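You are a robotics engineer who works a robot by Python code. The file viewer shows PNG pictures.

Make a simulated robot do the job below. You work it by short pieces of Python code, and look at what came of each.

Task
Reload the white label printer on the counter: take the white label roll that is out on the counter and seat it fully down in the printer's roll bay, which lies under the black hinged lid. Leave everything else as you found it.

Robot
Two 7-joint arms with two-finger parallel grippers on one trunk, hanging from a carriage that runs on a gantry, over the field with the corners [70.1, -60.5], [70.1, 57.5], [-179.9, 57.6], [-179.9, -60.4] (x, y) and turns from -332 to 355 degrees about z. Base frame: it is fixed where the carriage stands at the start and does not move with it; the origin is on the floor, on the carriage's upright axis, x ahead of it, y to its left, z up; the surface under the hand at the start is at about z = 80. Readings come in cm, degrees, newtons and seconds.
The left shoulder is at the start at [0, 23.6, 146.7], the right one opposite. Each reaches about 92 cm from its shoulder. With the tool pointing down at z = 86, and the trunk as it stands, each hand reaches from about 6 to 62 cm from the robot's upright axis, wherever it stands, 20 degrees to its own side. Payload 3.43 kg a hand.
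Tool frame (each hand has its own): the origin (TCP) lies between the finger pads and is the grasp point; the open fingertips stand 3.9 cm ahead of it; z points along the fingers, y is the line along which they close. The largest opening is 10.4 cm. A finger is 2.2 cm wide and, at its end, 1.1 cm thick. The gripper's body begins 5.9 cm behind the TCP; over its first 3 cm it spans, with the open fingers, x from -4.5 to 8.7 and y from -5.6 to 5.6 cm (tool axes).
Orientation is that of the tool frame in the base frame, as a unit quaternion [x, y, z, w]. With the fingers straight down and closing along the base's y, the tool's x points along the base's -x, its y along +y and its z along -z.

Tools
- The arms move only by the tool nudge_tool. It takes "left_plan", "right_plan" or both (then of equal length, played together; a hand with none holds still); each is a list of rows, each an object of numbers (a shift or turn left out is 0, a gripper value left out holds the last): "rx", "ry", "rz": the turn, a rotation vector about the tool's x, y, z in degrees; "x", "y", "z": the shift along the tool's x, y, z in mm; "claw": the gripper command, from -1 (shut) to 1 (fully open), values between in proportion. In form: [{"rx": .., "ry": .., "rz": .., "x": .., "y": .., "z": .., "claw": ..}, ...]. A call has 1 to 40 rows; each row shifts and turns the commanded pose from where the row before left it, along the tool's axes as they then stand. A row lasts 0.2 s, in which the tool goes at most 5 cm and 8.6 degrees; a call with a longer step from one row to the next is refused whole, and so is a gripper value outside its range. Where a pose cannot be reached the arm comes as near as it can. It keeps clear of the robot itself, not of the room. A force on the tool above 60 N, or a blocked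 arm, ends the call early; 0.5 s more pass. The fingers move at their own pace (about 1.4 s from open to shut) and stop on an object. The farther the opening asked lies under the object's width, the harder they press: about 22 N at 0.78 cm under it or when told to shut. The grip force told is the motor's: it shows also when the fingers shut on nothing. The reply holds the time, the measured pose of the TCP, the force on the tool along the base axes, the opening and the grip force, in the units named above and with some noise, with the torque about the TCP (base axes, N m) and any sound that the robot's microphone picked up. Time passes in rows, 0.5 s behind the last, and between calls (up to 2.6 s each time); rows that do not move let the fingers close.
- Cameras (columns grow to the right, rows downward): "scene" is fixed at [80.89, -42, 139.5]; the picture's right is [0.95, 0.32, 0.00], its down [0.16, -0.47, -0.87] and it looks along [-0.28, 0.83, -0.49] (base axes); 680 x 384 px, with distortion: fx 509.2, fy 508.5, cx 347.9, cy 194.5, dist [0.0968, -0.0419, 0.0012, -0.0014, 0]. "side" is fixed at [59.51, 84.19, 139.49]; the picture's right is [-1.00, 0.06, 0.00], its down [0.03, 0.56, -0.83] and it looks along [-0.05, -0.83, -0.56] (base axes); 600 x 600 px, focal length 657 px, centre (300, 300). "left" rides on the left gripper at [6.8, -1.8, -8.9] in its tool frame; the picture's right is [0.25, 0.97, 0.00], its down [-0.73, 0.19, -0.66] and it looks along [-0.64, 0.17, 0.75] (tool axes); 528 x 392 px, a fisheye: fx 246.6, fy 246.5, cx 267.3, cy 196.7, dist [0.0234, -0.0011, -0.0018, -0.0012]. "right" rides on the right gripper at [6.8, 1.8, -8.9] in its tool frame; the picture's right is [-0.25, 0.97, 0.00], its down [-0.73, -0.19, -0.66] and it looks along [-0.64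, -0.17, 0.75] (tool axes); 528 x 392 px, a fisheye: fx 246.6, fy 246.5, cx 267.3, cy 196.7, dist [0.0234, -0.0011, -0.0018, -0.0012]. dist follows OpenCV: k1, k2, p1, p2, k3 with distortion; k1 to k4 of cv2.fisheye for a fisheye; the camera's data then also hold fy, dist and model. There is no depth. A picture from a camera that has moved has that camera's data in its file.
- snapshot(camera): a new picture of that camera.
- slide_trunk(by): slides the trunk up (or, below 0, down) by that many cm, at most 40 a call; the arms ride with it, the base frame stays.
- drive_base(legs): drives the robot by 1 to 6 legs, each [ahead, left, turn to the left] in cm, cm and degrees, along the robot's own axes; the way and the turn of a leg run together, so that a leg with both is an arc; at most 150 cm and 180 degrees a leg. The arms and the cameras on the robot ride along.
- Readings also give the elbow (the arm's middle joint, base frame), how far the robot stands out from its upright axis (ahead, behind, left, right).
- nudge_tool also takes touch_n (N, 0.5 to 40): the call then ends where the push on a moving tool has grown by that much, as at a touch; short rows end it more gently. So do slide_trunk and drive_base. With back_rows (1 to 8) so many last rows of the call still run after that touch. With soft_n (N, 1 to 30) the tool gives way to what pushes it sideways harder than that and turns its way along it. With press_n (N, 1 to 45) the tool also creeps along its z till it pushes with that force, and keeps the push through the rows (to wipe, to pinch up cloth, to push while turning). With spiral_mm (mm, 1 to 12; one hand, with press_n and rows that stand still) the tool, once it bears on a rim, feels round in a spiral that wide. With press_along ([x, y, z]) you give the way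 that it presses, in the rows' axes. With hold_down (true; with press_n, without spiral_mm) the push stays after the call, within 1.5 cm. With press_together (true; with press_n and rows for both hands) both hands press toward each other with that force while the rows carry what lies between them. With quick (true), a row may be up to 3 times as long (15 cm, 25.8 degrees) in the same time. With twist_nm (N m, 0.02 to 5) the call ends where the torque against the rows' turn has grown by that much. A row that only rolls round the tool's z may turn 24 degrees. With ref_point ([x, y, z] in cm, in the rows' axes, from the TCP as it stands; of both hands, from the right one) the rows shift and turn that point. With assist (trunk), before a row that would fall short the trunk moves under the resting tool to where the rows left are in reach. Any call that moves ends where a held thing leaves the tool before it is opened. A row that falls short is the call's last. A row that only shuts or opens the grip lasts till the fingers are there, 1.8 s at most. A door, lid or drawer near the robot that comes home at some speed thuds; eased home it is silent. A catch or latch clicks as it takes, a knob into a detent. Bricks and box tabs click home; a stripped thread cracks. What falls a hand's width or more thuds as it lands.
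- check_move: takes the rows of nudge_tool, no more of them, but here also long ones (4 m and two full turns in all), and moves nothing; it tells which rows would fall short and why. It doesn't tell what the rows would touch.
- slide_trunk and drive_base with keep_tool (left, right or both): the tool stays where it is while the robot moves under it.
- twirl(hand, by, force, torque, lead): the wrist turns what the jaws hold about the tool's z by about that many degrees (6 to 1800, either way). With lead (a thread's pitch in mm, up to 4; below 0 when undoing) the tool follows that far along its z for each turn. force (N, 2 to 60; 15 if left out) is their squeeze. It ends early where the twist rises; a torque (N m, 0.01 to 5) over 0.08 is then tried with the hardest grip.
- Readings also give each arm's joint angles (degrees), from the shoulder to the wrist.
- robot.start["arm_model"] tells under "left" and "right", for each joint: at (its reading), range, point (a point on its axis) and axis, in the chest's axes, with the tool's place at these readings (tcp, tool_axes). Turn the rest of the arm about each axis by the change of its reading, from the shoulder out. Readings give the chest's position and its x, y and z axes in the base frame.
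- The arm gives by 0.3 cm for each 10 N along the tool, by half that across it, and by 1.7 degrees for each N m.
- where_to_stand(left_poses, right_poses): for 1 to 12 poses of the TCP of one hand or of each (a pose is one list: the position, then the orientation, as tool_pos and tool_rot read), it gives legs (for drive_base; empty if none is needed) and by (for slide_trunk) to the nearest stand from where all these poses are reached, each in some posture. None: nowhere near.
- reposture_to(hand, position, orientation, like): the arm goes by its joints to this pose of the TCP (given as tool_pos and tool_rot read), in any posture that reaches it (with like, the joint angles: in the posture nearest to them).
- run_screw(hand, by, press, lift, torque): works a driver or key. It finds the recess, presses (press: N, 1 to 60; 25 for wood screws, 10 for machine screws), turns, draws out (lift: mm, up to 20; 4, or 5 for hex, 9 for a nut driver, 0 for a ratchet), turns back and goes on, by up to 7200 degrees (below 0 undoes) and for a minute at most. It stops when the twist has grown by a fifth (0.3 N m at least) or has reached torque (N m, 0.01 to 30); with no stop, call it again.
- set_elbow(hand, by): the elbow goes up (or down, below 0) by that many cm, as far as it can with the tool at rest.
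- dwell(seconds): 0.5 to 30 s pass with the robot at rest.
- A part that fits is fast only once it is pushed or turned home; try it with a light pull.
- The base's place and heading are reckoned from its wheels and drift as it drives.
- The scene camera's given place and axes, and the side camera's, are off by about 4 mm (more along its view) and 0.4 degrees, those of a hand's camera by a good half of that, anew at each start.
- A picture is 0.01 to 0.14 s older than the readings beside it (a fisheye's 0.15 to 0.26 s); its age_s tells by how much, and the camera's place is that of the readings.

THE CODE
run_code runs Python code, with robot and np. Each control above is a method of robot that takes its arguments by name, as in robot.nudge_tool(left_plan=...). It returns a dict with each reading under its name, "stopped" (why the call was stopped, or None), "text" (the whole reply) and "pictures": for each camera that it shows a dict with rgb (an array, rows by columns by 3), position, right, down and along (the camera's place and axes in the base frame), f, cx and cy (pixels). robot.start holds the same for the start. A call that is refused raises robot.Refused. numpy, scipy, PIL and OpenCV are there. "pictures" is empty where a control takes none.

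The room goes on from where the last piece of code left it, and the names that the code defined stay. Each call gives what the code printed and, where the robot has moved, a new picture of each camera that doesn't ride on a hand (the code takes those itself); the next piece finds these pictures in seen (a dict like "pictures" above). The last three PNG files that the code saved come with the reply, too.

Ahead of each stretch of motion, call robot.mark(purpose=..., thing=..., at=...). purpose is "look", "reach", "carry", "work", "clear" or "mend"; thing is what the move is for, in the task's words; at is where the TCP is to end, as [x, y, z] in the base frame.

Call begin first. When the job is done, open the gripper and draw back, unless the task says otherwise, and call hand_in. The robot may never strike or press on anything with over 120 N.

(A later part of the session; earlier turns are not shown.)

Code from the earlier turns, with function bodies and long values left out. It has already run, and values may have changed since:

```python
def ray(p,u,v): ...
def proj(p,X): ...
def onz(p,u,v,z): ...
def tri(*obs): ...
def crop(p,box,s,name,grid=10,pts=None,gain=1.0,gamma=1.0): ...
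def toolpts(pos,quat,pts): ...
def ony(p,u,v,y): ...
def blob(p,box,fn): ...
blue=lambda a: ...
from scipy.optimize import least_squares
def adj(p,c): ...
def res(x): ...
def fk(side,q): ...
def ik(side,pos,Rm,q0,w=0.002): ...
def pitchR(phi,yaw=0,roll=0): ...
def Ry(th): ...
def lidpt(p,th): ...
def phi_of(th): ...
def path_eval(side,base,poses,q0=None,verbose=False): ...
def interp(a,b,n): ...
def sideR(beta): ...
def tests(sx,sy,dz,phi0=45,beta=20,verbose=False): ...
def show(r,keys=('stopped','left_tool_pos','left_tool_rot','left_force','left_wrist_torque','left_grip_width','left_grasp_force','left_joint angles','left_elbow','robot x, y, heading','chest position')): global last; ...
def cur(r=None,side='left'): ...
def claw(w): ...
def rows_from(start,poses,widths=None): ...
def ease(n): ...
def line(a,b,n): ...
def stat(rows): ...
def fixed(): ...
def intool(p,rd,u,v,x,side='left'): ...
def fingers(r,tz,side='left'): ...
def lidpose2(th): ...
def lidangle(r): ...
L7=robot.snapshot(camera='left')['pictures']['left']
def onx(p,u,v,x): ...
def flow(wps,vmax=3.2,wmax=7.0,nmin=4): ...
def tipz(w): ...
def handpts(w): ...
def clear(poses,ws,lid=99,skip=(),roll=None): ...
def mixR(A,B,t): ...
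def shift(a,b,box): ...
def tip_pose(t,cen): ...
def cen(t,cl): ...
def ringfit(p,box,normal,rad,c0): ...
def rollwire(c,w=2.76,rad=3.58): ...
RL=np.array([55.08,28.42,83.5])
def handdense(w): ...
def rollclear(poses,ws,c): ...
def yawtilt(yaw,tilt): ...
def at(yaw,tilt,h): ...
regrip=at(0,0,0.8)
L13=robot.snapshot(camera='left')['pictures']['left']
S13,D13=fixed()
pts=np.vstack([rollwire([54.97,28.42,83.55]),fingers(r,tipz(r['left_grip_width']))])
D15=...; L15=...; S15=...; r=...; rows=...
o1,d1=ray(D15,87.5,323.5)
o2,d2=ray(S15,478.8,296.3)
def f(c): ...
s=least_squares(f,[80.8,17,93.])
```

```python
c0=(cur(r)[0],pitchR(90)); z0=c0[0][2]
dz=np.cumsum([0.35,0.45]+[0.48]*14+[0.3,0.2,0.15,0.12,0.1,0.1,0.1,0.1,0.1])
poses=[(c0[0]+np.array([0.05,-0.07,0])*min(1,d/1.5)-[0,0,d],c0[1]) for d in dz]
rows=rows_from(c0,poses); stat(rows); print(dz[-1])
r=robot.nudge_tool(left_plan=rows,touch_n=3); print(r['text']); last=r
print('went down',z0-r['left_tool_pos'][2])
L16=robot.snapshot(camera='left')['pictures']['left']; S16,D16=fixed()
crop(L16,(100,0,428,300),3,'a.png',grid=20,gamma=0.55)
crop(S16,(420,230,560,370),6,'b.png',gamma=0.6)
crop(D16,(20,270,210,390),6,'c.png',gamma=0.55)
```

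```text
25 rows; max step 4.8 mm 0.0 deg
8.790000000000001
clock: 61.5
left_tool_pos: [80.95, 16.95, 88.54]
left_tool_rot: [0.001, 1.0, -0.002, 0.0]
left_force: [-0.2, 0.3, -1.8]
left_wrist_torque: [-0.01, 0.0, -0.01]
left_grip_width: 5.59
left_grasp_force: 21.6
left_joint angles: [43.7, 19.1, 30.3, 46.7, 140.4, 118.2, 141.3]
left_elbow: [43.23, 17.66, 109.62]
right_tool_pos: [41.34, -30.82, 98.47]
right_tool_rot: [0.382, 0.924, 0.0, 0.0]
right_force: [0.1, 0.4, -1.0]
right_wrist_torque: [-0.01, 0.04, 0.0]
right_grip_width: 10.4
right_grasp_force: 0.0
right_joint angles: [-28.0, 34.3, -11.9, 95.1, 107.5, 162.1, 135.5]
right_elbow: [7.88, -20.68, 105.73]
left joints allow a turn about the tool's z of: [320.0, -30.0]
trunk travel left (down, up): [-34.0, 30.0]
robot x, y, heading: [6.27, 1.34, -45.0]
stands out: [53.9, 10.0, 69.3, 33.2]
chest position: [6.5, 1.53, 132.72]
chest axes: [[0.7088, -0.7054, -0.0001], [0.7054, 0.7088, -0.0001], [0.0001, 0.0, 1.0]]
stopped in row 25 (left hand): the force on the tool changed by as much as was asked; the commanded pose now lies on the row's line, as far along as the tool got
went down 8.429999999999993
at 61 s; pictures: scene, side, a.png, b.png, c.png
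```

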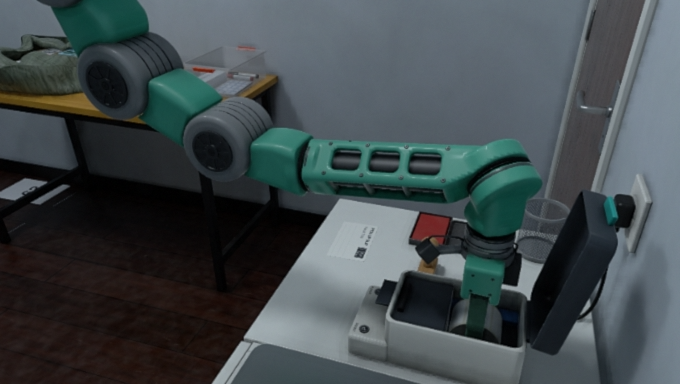

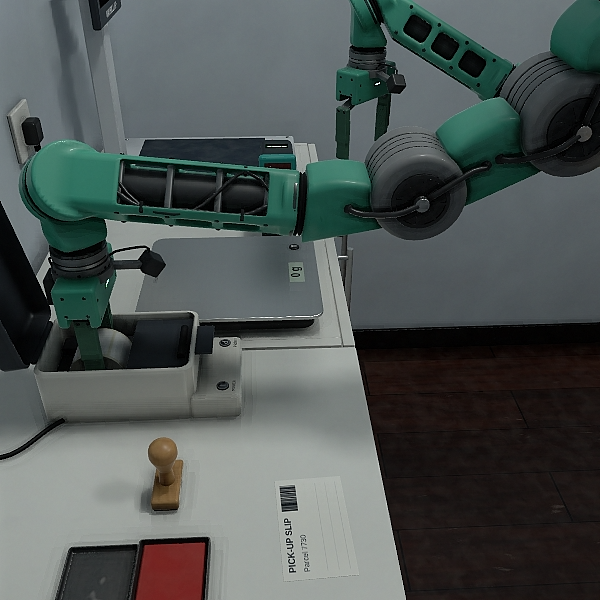

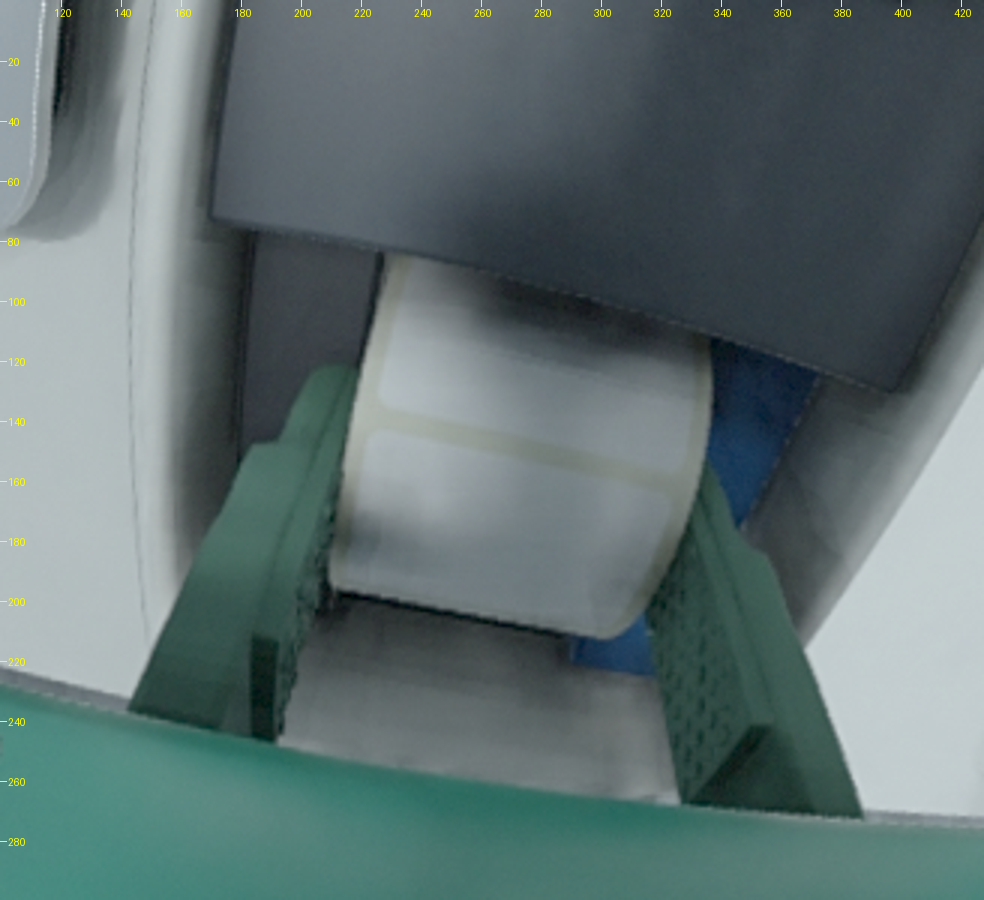

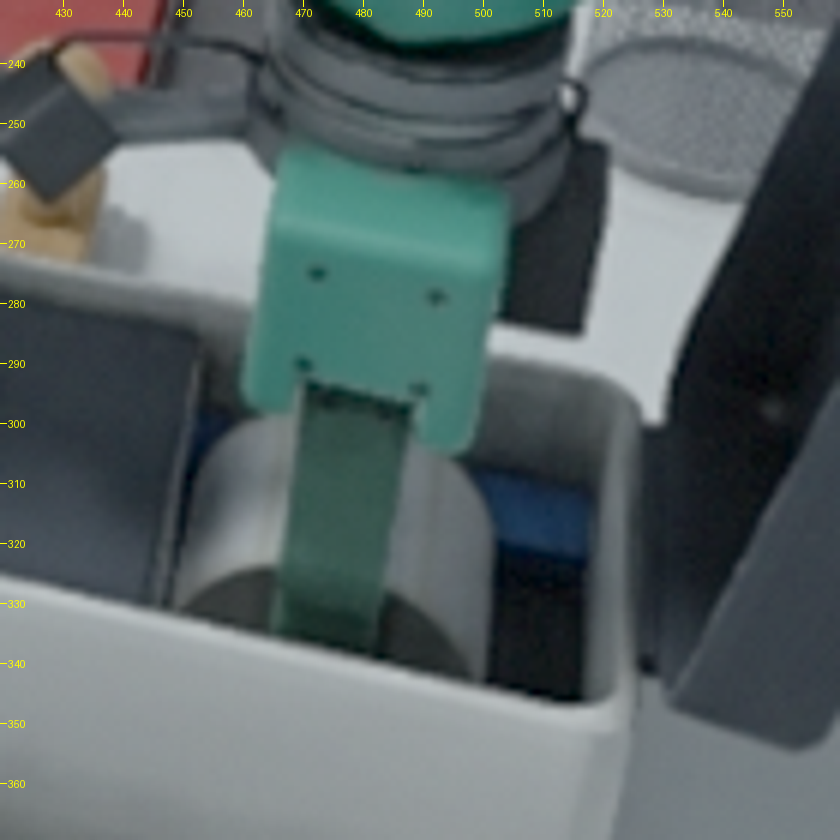

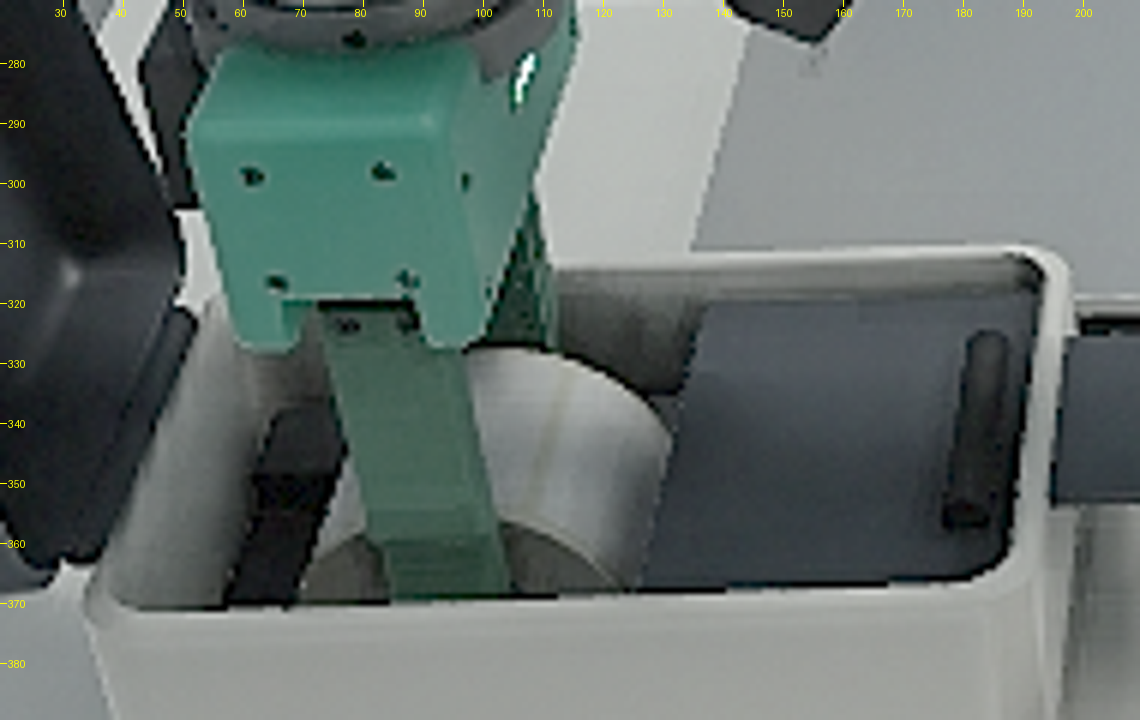

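```python
crop(S16,(585,180,635,240),14,'a.png',grid=5,gamma=0.6)
H=np.array([87.67,17.1,88.65])
tabc=np.array([[x,y,z] for x in(67.15,68.45) for y in(14.6,19.55) for z in(91.25,90.82)])
for th in(99,100,101):
    print(th,proj(S16,[lidpt(p,th) for p in tabc]).round(1).tolist())
lidc=np.array([[68.45,11.3,88.2],[68.45,22.9,88.2]])
crop(S16,(560,170,640,270),10,'b.png',grid=5,gamma=0.6,pts=[lidpt(p,100) for p in np.vstack([tabc,lidc])])
```

```text
99 [[613.3, 214.3], [609.2, 213.1], [608.8, 193.7], [605.0, 192.6], [608.4, 223.6], [604.3, 222.4], [604.2, 202.6], [600.4, 201.5]]
100 [[616.6, 215.6], [612.5, 214.4], [611.8, 194.9], [608.0, 193.8], [611.4, 224.8], [607.3, 223.6], [607.0, 203.7], [603.2, 202.6]]
101 [[619.8, 217.0], [615.7, 215.7], [614.8, 196.1], [611.0, 195.0], [614.3, 226.1], [610.3, 224.8], [609.7, 204.9], [606.0, 203.7]]
at 61 s; pictures: a.png, b.png
```

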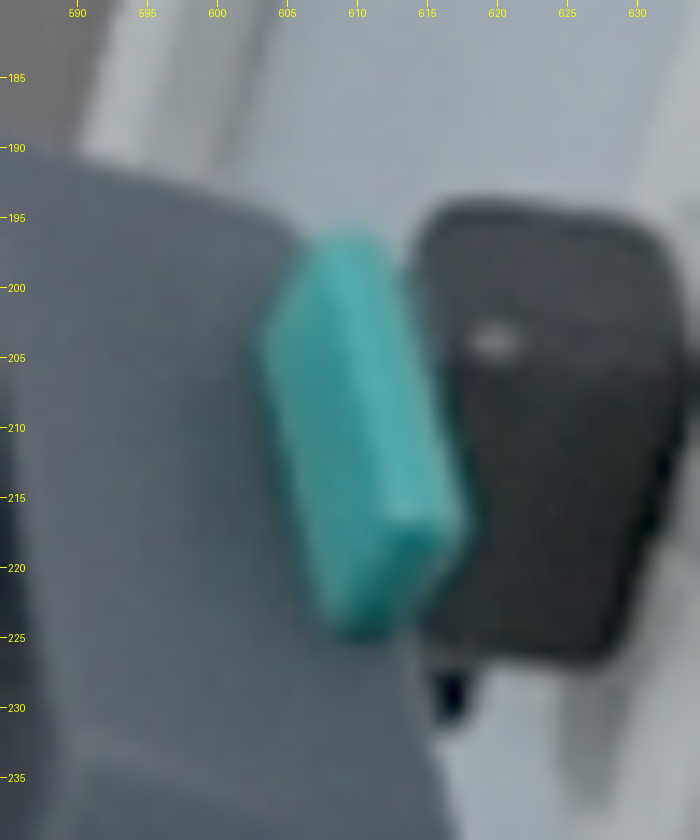

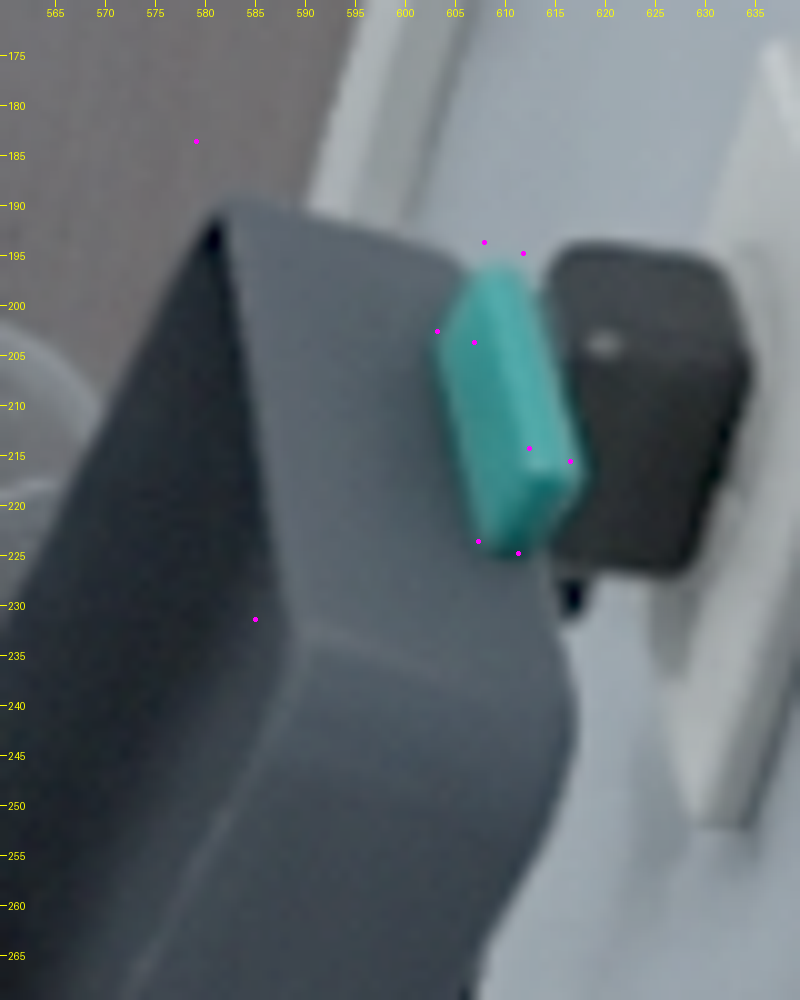

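```python
H=np.array([87.7,17.05,88.6])
R75=pitchR(75); grasp2=(np.array([92.8,17.0,110.55]),R75); pre2=(grasp2[0]-R75[:,2]*2.3,R75)
c0=(cur(r)[0],pitchR(90))
wps=[c0,(c0[0]+[0,0,4.5],c0[1]),(np.array([81.6,17,103]),pitchR(86)),(np.array([84.5,17,111.5]),pitchR(79)),(np.array([88.8,17,114.2]),pitchR(76)),pre2]
poses=flow(wps,vmax=2.6); rows=rows_from(c0,poses); stat(rows); print(clear(poses,[6.5]*len(poses),lid=100))
ck=robot.check_move(left_plan=rows+rows_from(pre2,[grasp2]))['text']; print(ck)
robot.mark(purpose='clear',thing='white label roll',at=[float(v) for v in wps[1][0].round(1)])
r=robot.nudge_tool(left_plan=[dict(claw=claw(6.5))]); show(r,('stopped','left_tool_pos','left_force','left_grip_width'))
L17=robot.snapshot(camera='left')['pictures']['left']
print('roll shift in the hand picture',shift(L16,L17,(235,110,315,200)))
crop(L17,(100,0,428,300),3,'a.png',grid=20,gamma=0.55)
if ck.startswith('every row') and r['stopped'] is None and r['left_grip_width']>6.2:
    robot.mark(purpose='reach',thing='black hinged lid',at=[float(v) for v in grasp2[0].round(1)])
    r=robot.nudge_tool(left_plan=rows); show(r); print(pre2[0])
    L18=robot.snapshot(camera='left')['pictures']['left']; S18,D18=fixed()
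    tabo=np.array([H+Ry(100)@(p+[0.1,0,0.05]-H) for p in tabc])
    crop(L18,(150,60,400,280),4,'b.png',grid=20,pts=np.vstack([tabo,fingers(r,3.22)]),gamma=0.7)
    crop(S18,(420,150,660,370),4,'c.png',gamma=0.6,pts=np.vstack([rollwire([80.7,17.1,84.7],2.8),fingers(r,3.22)]))
```

```text
16 rows; max step 25.3 mm 2.1 deg
{'counter': (6.5, 0), 'wall': (4.7, 15), 'panel': (11.6, 0), 'lip': (9.8, 0), 'body': (0.0, 0), 'scale': (5.5, 0), 'stamp': (10.6, 0), 'lid': (1.9, 15)}
every row is in reach
stopped None
left_tool_pos [81.0, 17.11, 88.39]
left_force [0.1, -0.9, -0.2]
left_grip_width 6.43
roll shift in the hand picture (array([ 0.42, -0.34], dtype=float32), 0.992)
stopped None
left_tool_pos [92.13, 16.99, 112.7]
left_tool_rot [-0.001, 0.991, -0.001, 0.131]
left_force [-0.3, -0.2, -1.0]
left_wrist_torque [-0.01, 0.0, 0.01]
left_grip_width 6.43
left_grasp_force 0.0
left_joint angles [43.8, 44.7, 30.3, 40.6, 135.8, 125.3, 137.0]
left_elbow [51.16, 17.69, 120.67]
robot x, y, heading [6.27, 1.34, -45.0]
chest position [6.52, 1.53, 132.73]
[ 92.2047162  17.        112.7716294]
at 66 s; pictures: scene, side, a.png, b.png, c.png
```

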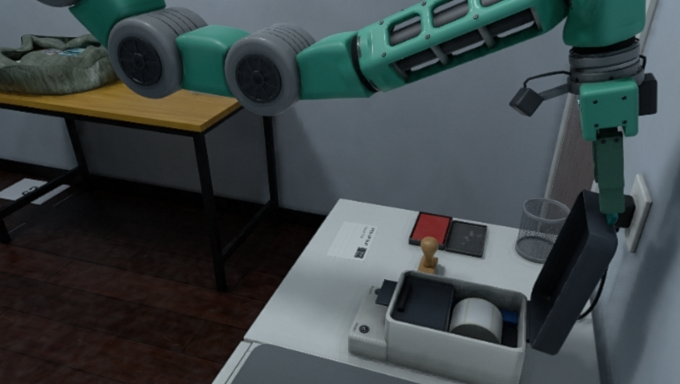

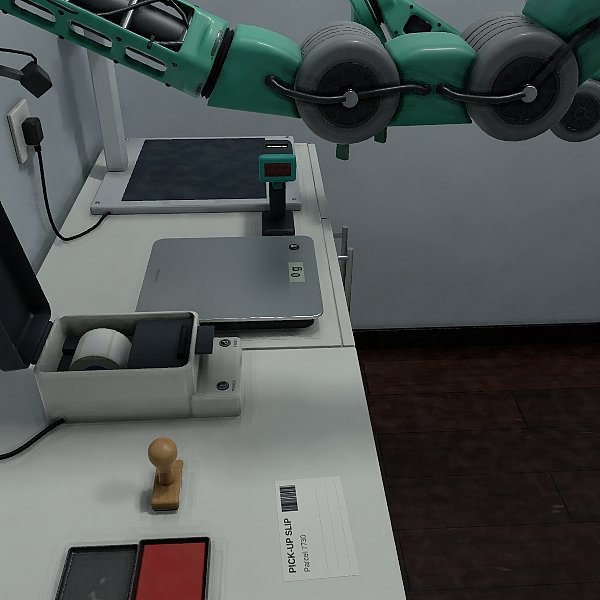

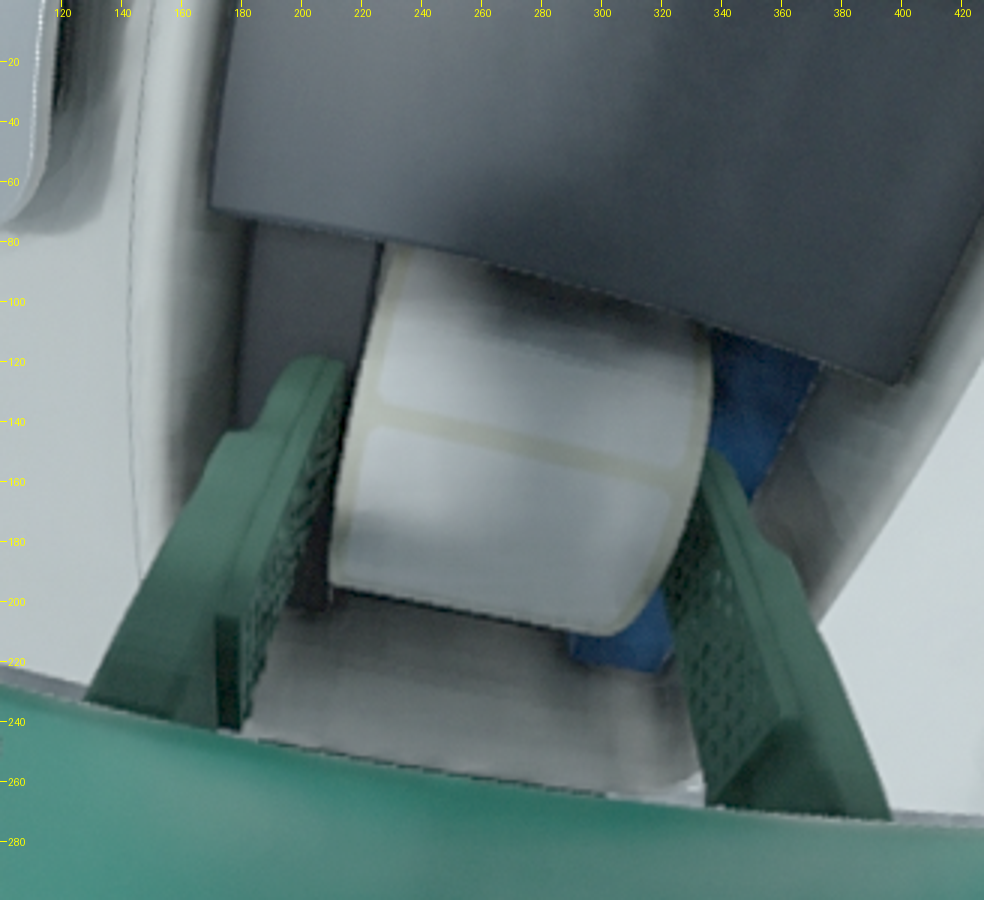

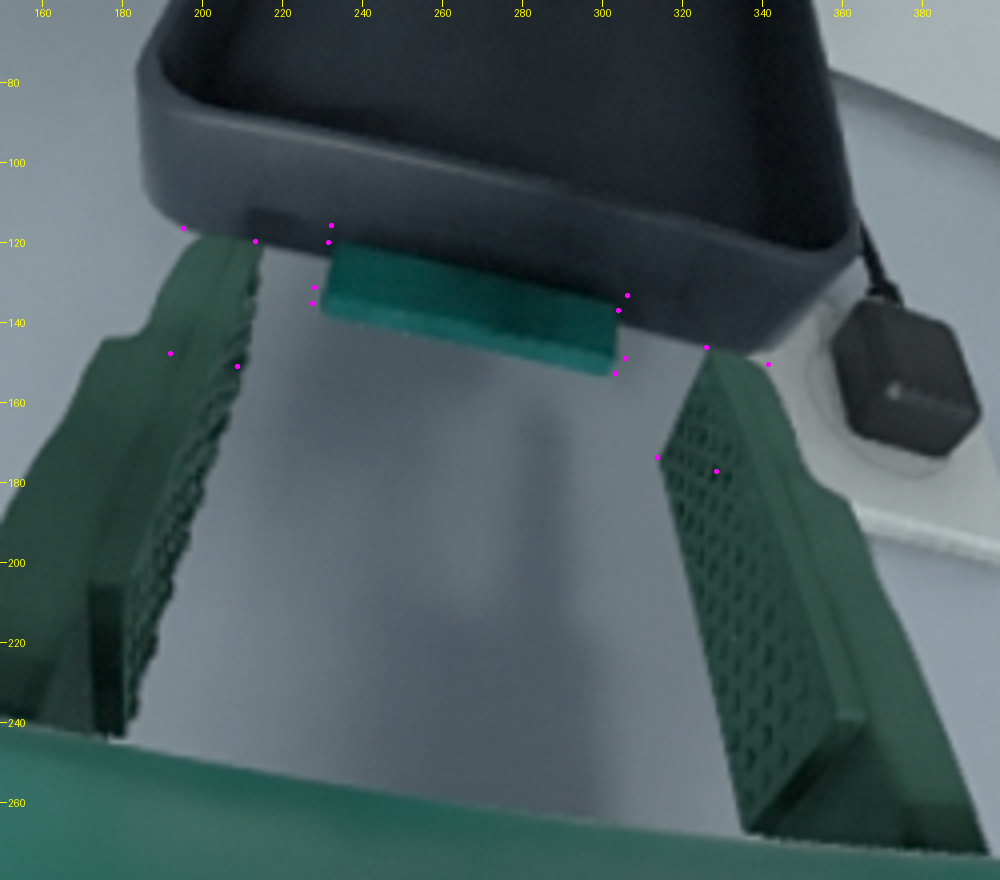

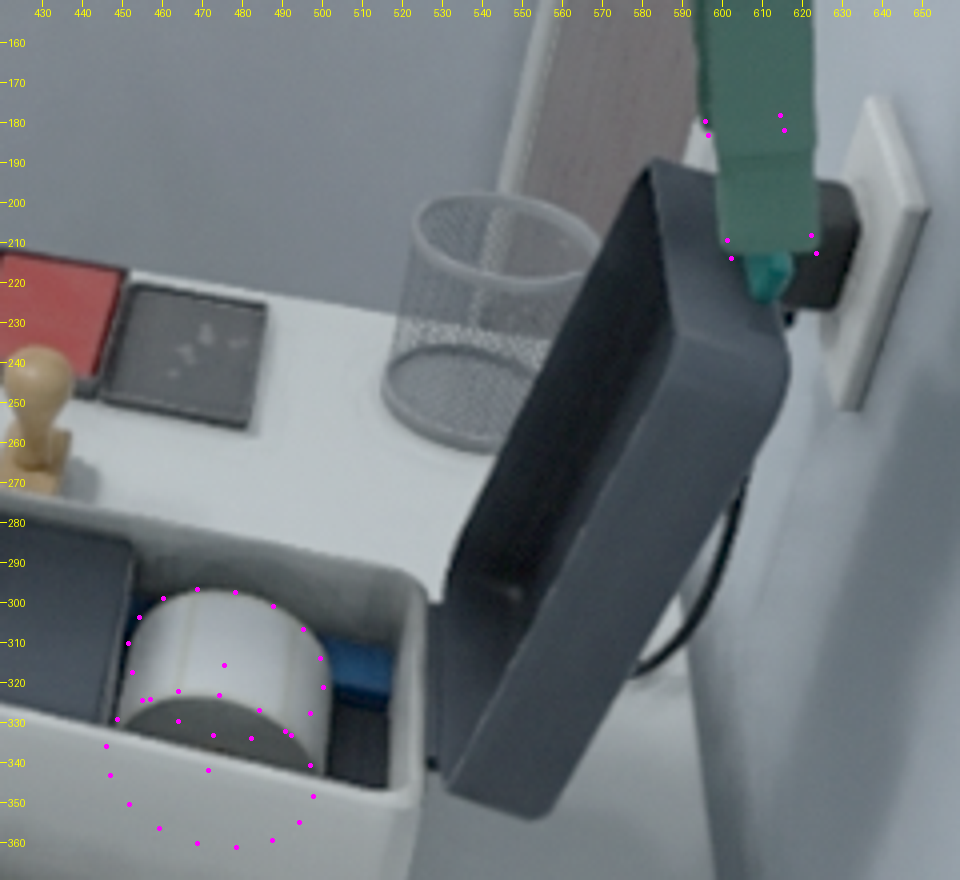

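```python
c0=(cur(r)[0],R75); grasp2=(np.array([92.75,17.0,110.5]),R75)
rows=rows_from(c0,line(c0,grasp2,6),[6.1,5.8,5.7,5.7,5.7,5.7]); stat(rows)
r=robot.nudge_tool(left_plan=rows,touch_n=2.5); show(r,('stopped','left_tool_pos','left_tool_rot','left_force','left_grip_width'))
L19=robot.snapshot(camera='left')['pictures']['left']; S19,D19=fixed()
crop(L19,(150,60,400,280),4,'a.png',grid=20,gamma=0.6)
crop(L7,(150,60,400,280),4,'b.png',grid=20,gamma=0.6)
crop(S19,(570,170,650,260),10,'c.png',grid=5,gamma=0.6,pts=np.vstack([[np.array([87.6,17.1,88.56])+Ry(100)@(p-[87.6,17.1,88.56]) for p in tabc],fingers(r,3.1)]))
```

```text
6 rows; max step 4.7 mm 0.0 deg
stopped None
left_tool_pos [92.81, 17.1, 110.52]
left_tool_rot [-0.001, 0.991, -0.001, 0.132]
left_force [0.1, 0.1, 0.9]
left_grip_width 5.77
at 68 s; pictures: scene, side, a.png, b.png, c.png
```

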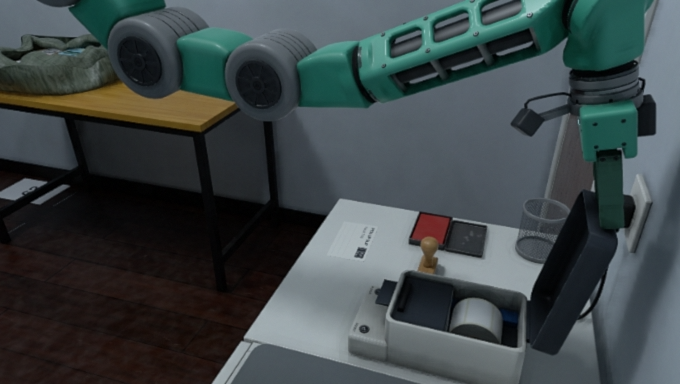

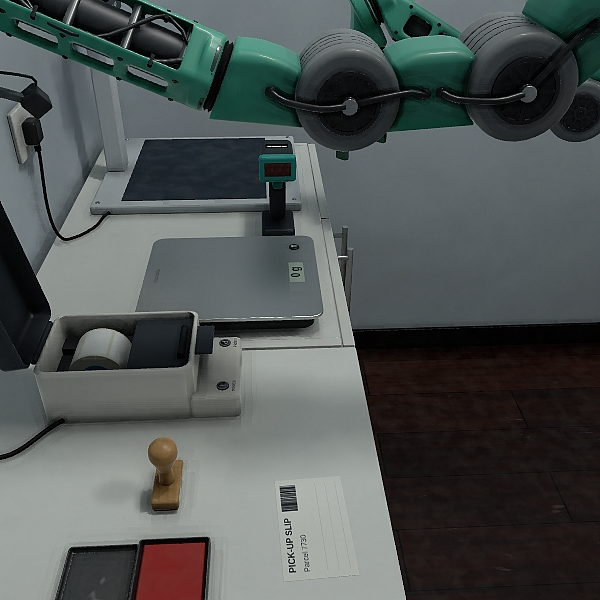

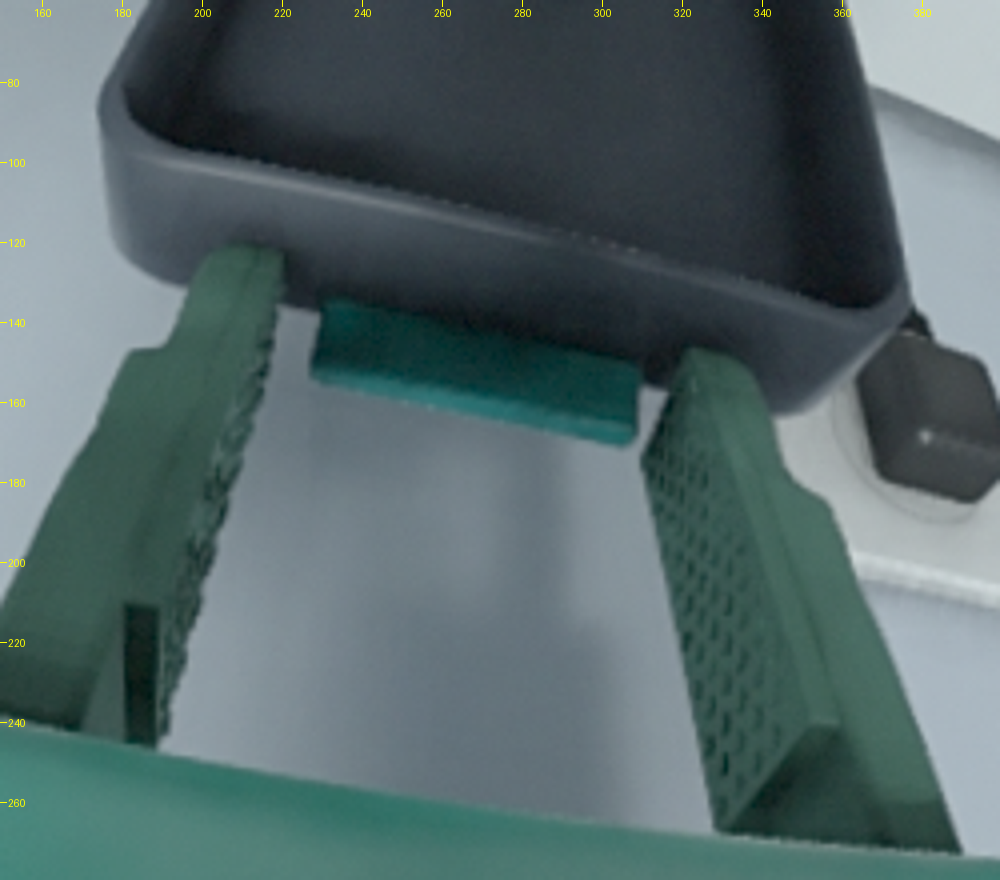

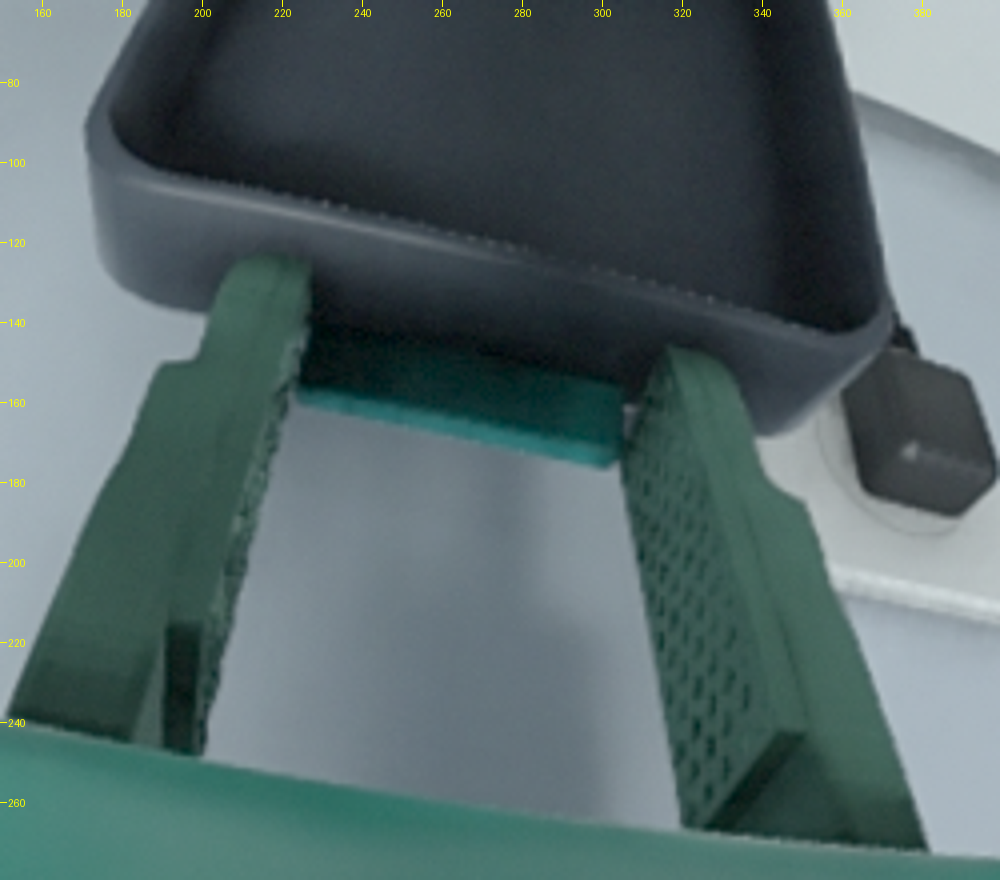

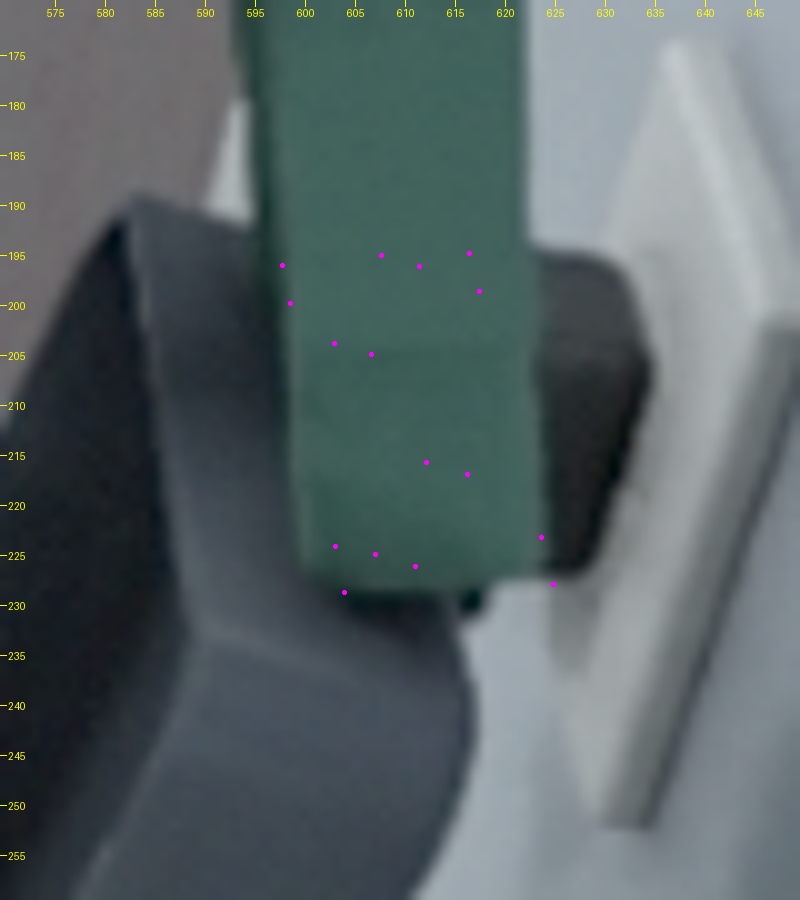

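```python
r=robot.nudge_tool(left_plan=[dict(x=1.0,y=1.6,z=0.3,claw=claw(4.45)),dict(claw=claw(4.45)),dict()]); show(r,('stopped','left_tool_pos','left_force','left_wrist_torque','left_grip_width','left_grasp_force'))
if 4.7<r['left_grip_width']<5.3 and r['left_grasp_force']>7:
    c0=(cur(r)[0],R75); Gt=np.array([-0.15,0,2.65]); H=np.array([87.68,c0[0][1],88.52])
    G100=c0[0]+R75@Gt; G=H+Ry(-100)@(G100-H); print('G',G100,G)
    def lidpose(th):
        Rm=pitchR(52+23*th/100); g=lidpt(G,th); g[1]+=(17.08-H[1])*(1-th/100)
        return g-Rm@Gt,Rm
    ths=100-55*ease(18)
    rows=rows_from(c0,[lidpose(t) for t in ths]); stat(rows)
    ck=robot.check_move(left_plan=rows+rows_from(lidpose(45),[lidpose(t) for t in(35,25,15,5,0,-2)]))['text']; print(ck)
    if ck.startswith('every row'):
        robot.mark(purpose='work',thing='black hinged lid',at=[float(v) for v in lidpose(0)[0].round(1)])
        r=robot.nudge_tool(left_plan=rows); show(r); print(lidpose(45)[0])
        L20=robot.snapshot(camera='left')['pictures']['left']; S20,D20=fixed()
        crop(L20,(150,0,400,280),4,'a.png',grid=20,gamma=0.6)
        crop(D20,(20,170,260,430),4,'b.png',gamma=0.6)
        print(shift(D19,D20,(210,375,240,400)),shift(S19,S20,(350,315,380,340)))
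```

```text
stopped None
left_tool_pos [92.67, 17.01, 110.51]
left_force [0.4, -1.4, 0.7]
left_wrist_torque [0.1, -0.03, 0.09]
left_grip_width 4.98
left_grasp_force 11.2
G [ 93.50075934  17.01       107.98911942] [67.495896   17.01       90.87155182]
18 rows; max step 13.9 mm 0.9 deg
every row is in reach
stopped None
left_tool_pos [73.82, 17.03, 106.76]
left_tool_rot [0.002, 0.97, 0.0, 0.242]
left_force [-1.8, -3.5, 1.8]
left_wrist_torque [0.07, -0.05, 0.01]
left_grip_width 4.98
left_grasp_force 13.4
left_joint angles [43.2, -13.3, 47.4, 93.3, 136.3, 123.5, 138.3]
left_elbow [31.57, 17.92, 105.8]
robot x, y, heading [6.27, 1.34, -45.0]
chest position [6.5, 1.44, 132.75]
[ 73.70782816  17.0485     106.73287186]
(array([-0.01, -0.01], dtype=float32), 0.997) (array([ 0.08, -0.01], dtype=float32), 0.986)
at 72 s; pictures: scene, side, a.png, b.png
```

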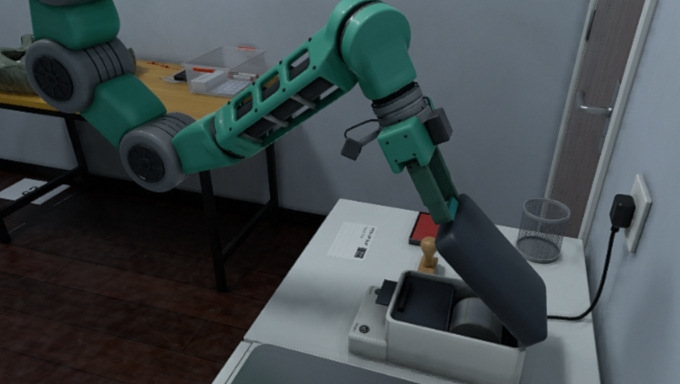

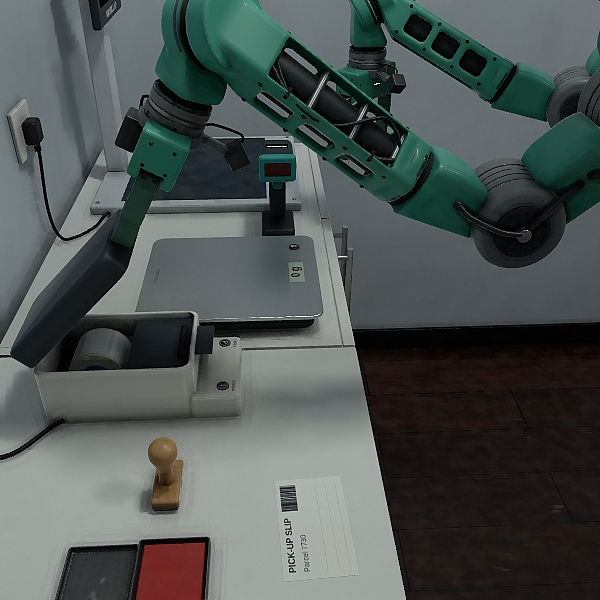

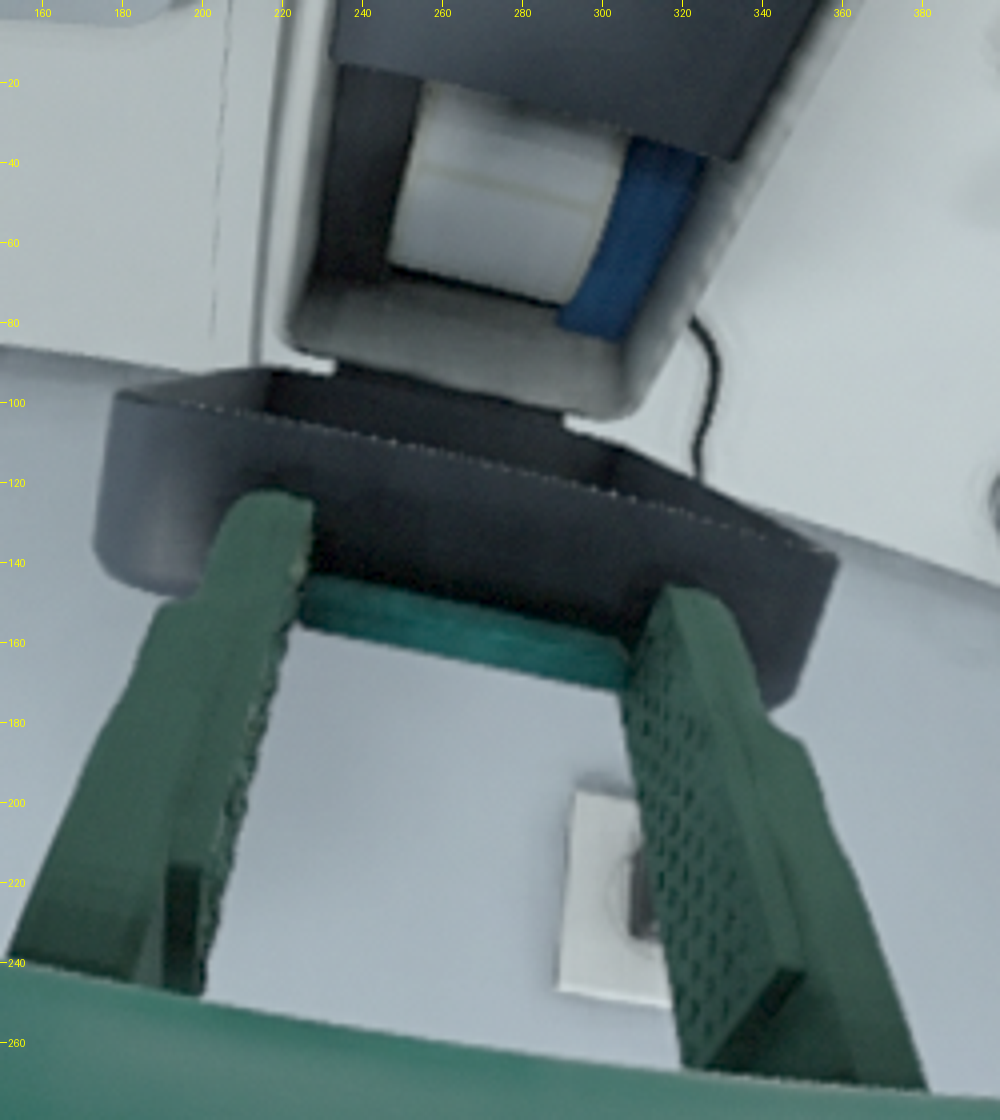

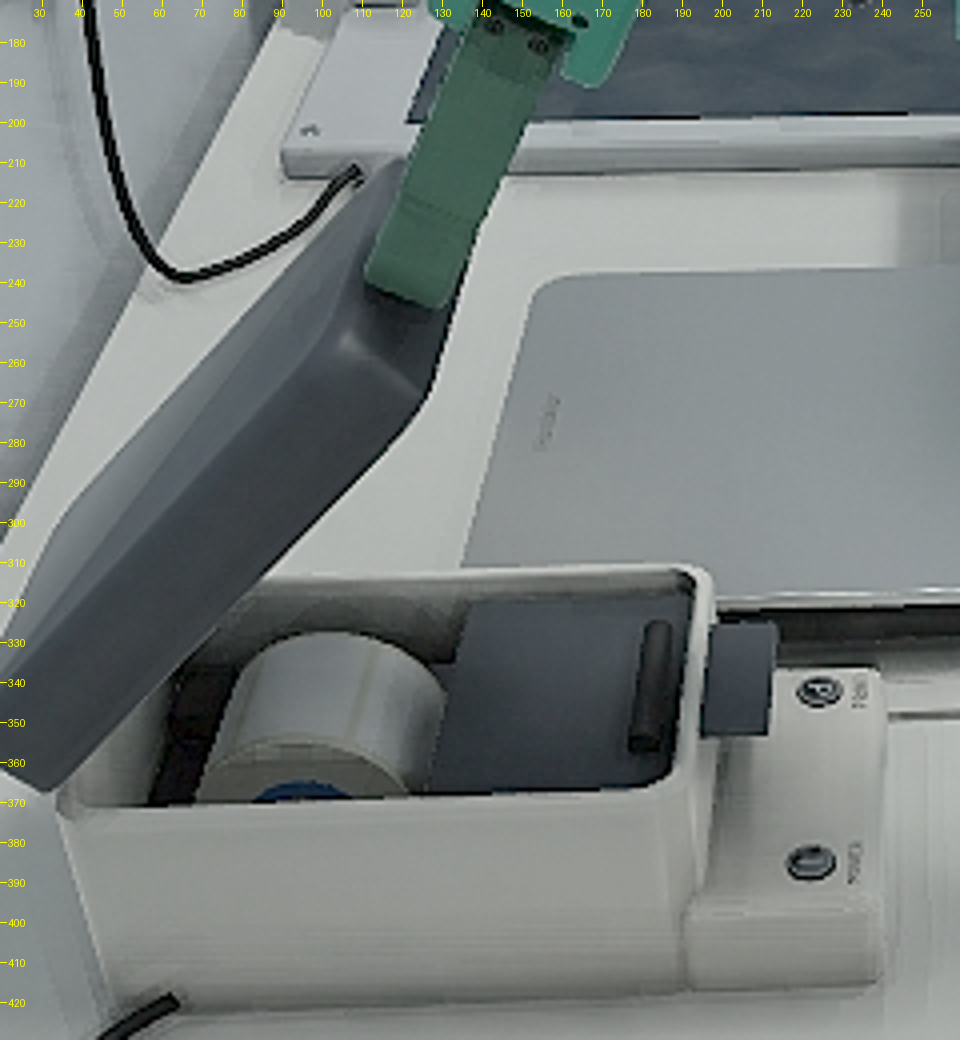

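```python
ring=[[80.75+2*np.cos(a),19.85,84.72+2*np.sin(a)] for a in np.linspace(0,np.pi,9)]
pts=np.vstack([rollwire([80.75,17.05,84.72],2.8),ring])
crop(D19,(50,310,150,385),9,'a.png',gamma=0.55,pts=pts)
crop(D20,(50,310,150,385),9,'b.png',gamma=0.55,pts=pts)
crop(S20,(435,280,535,355),9,'c.png',gamma=0.55,pts=pts)
print(shift(D19,D20,(72,324,128,366)),shift(D18,D19,(72,324,128,366)))
```

```text
(array([0.68, 0.39], dtype=float32), 0.922) (array([-0.03,  0.01], dtype=float32), 1.0)
at 72 s; pictures: a.png, b.png, c.png
```

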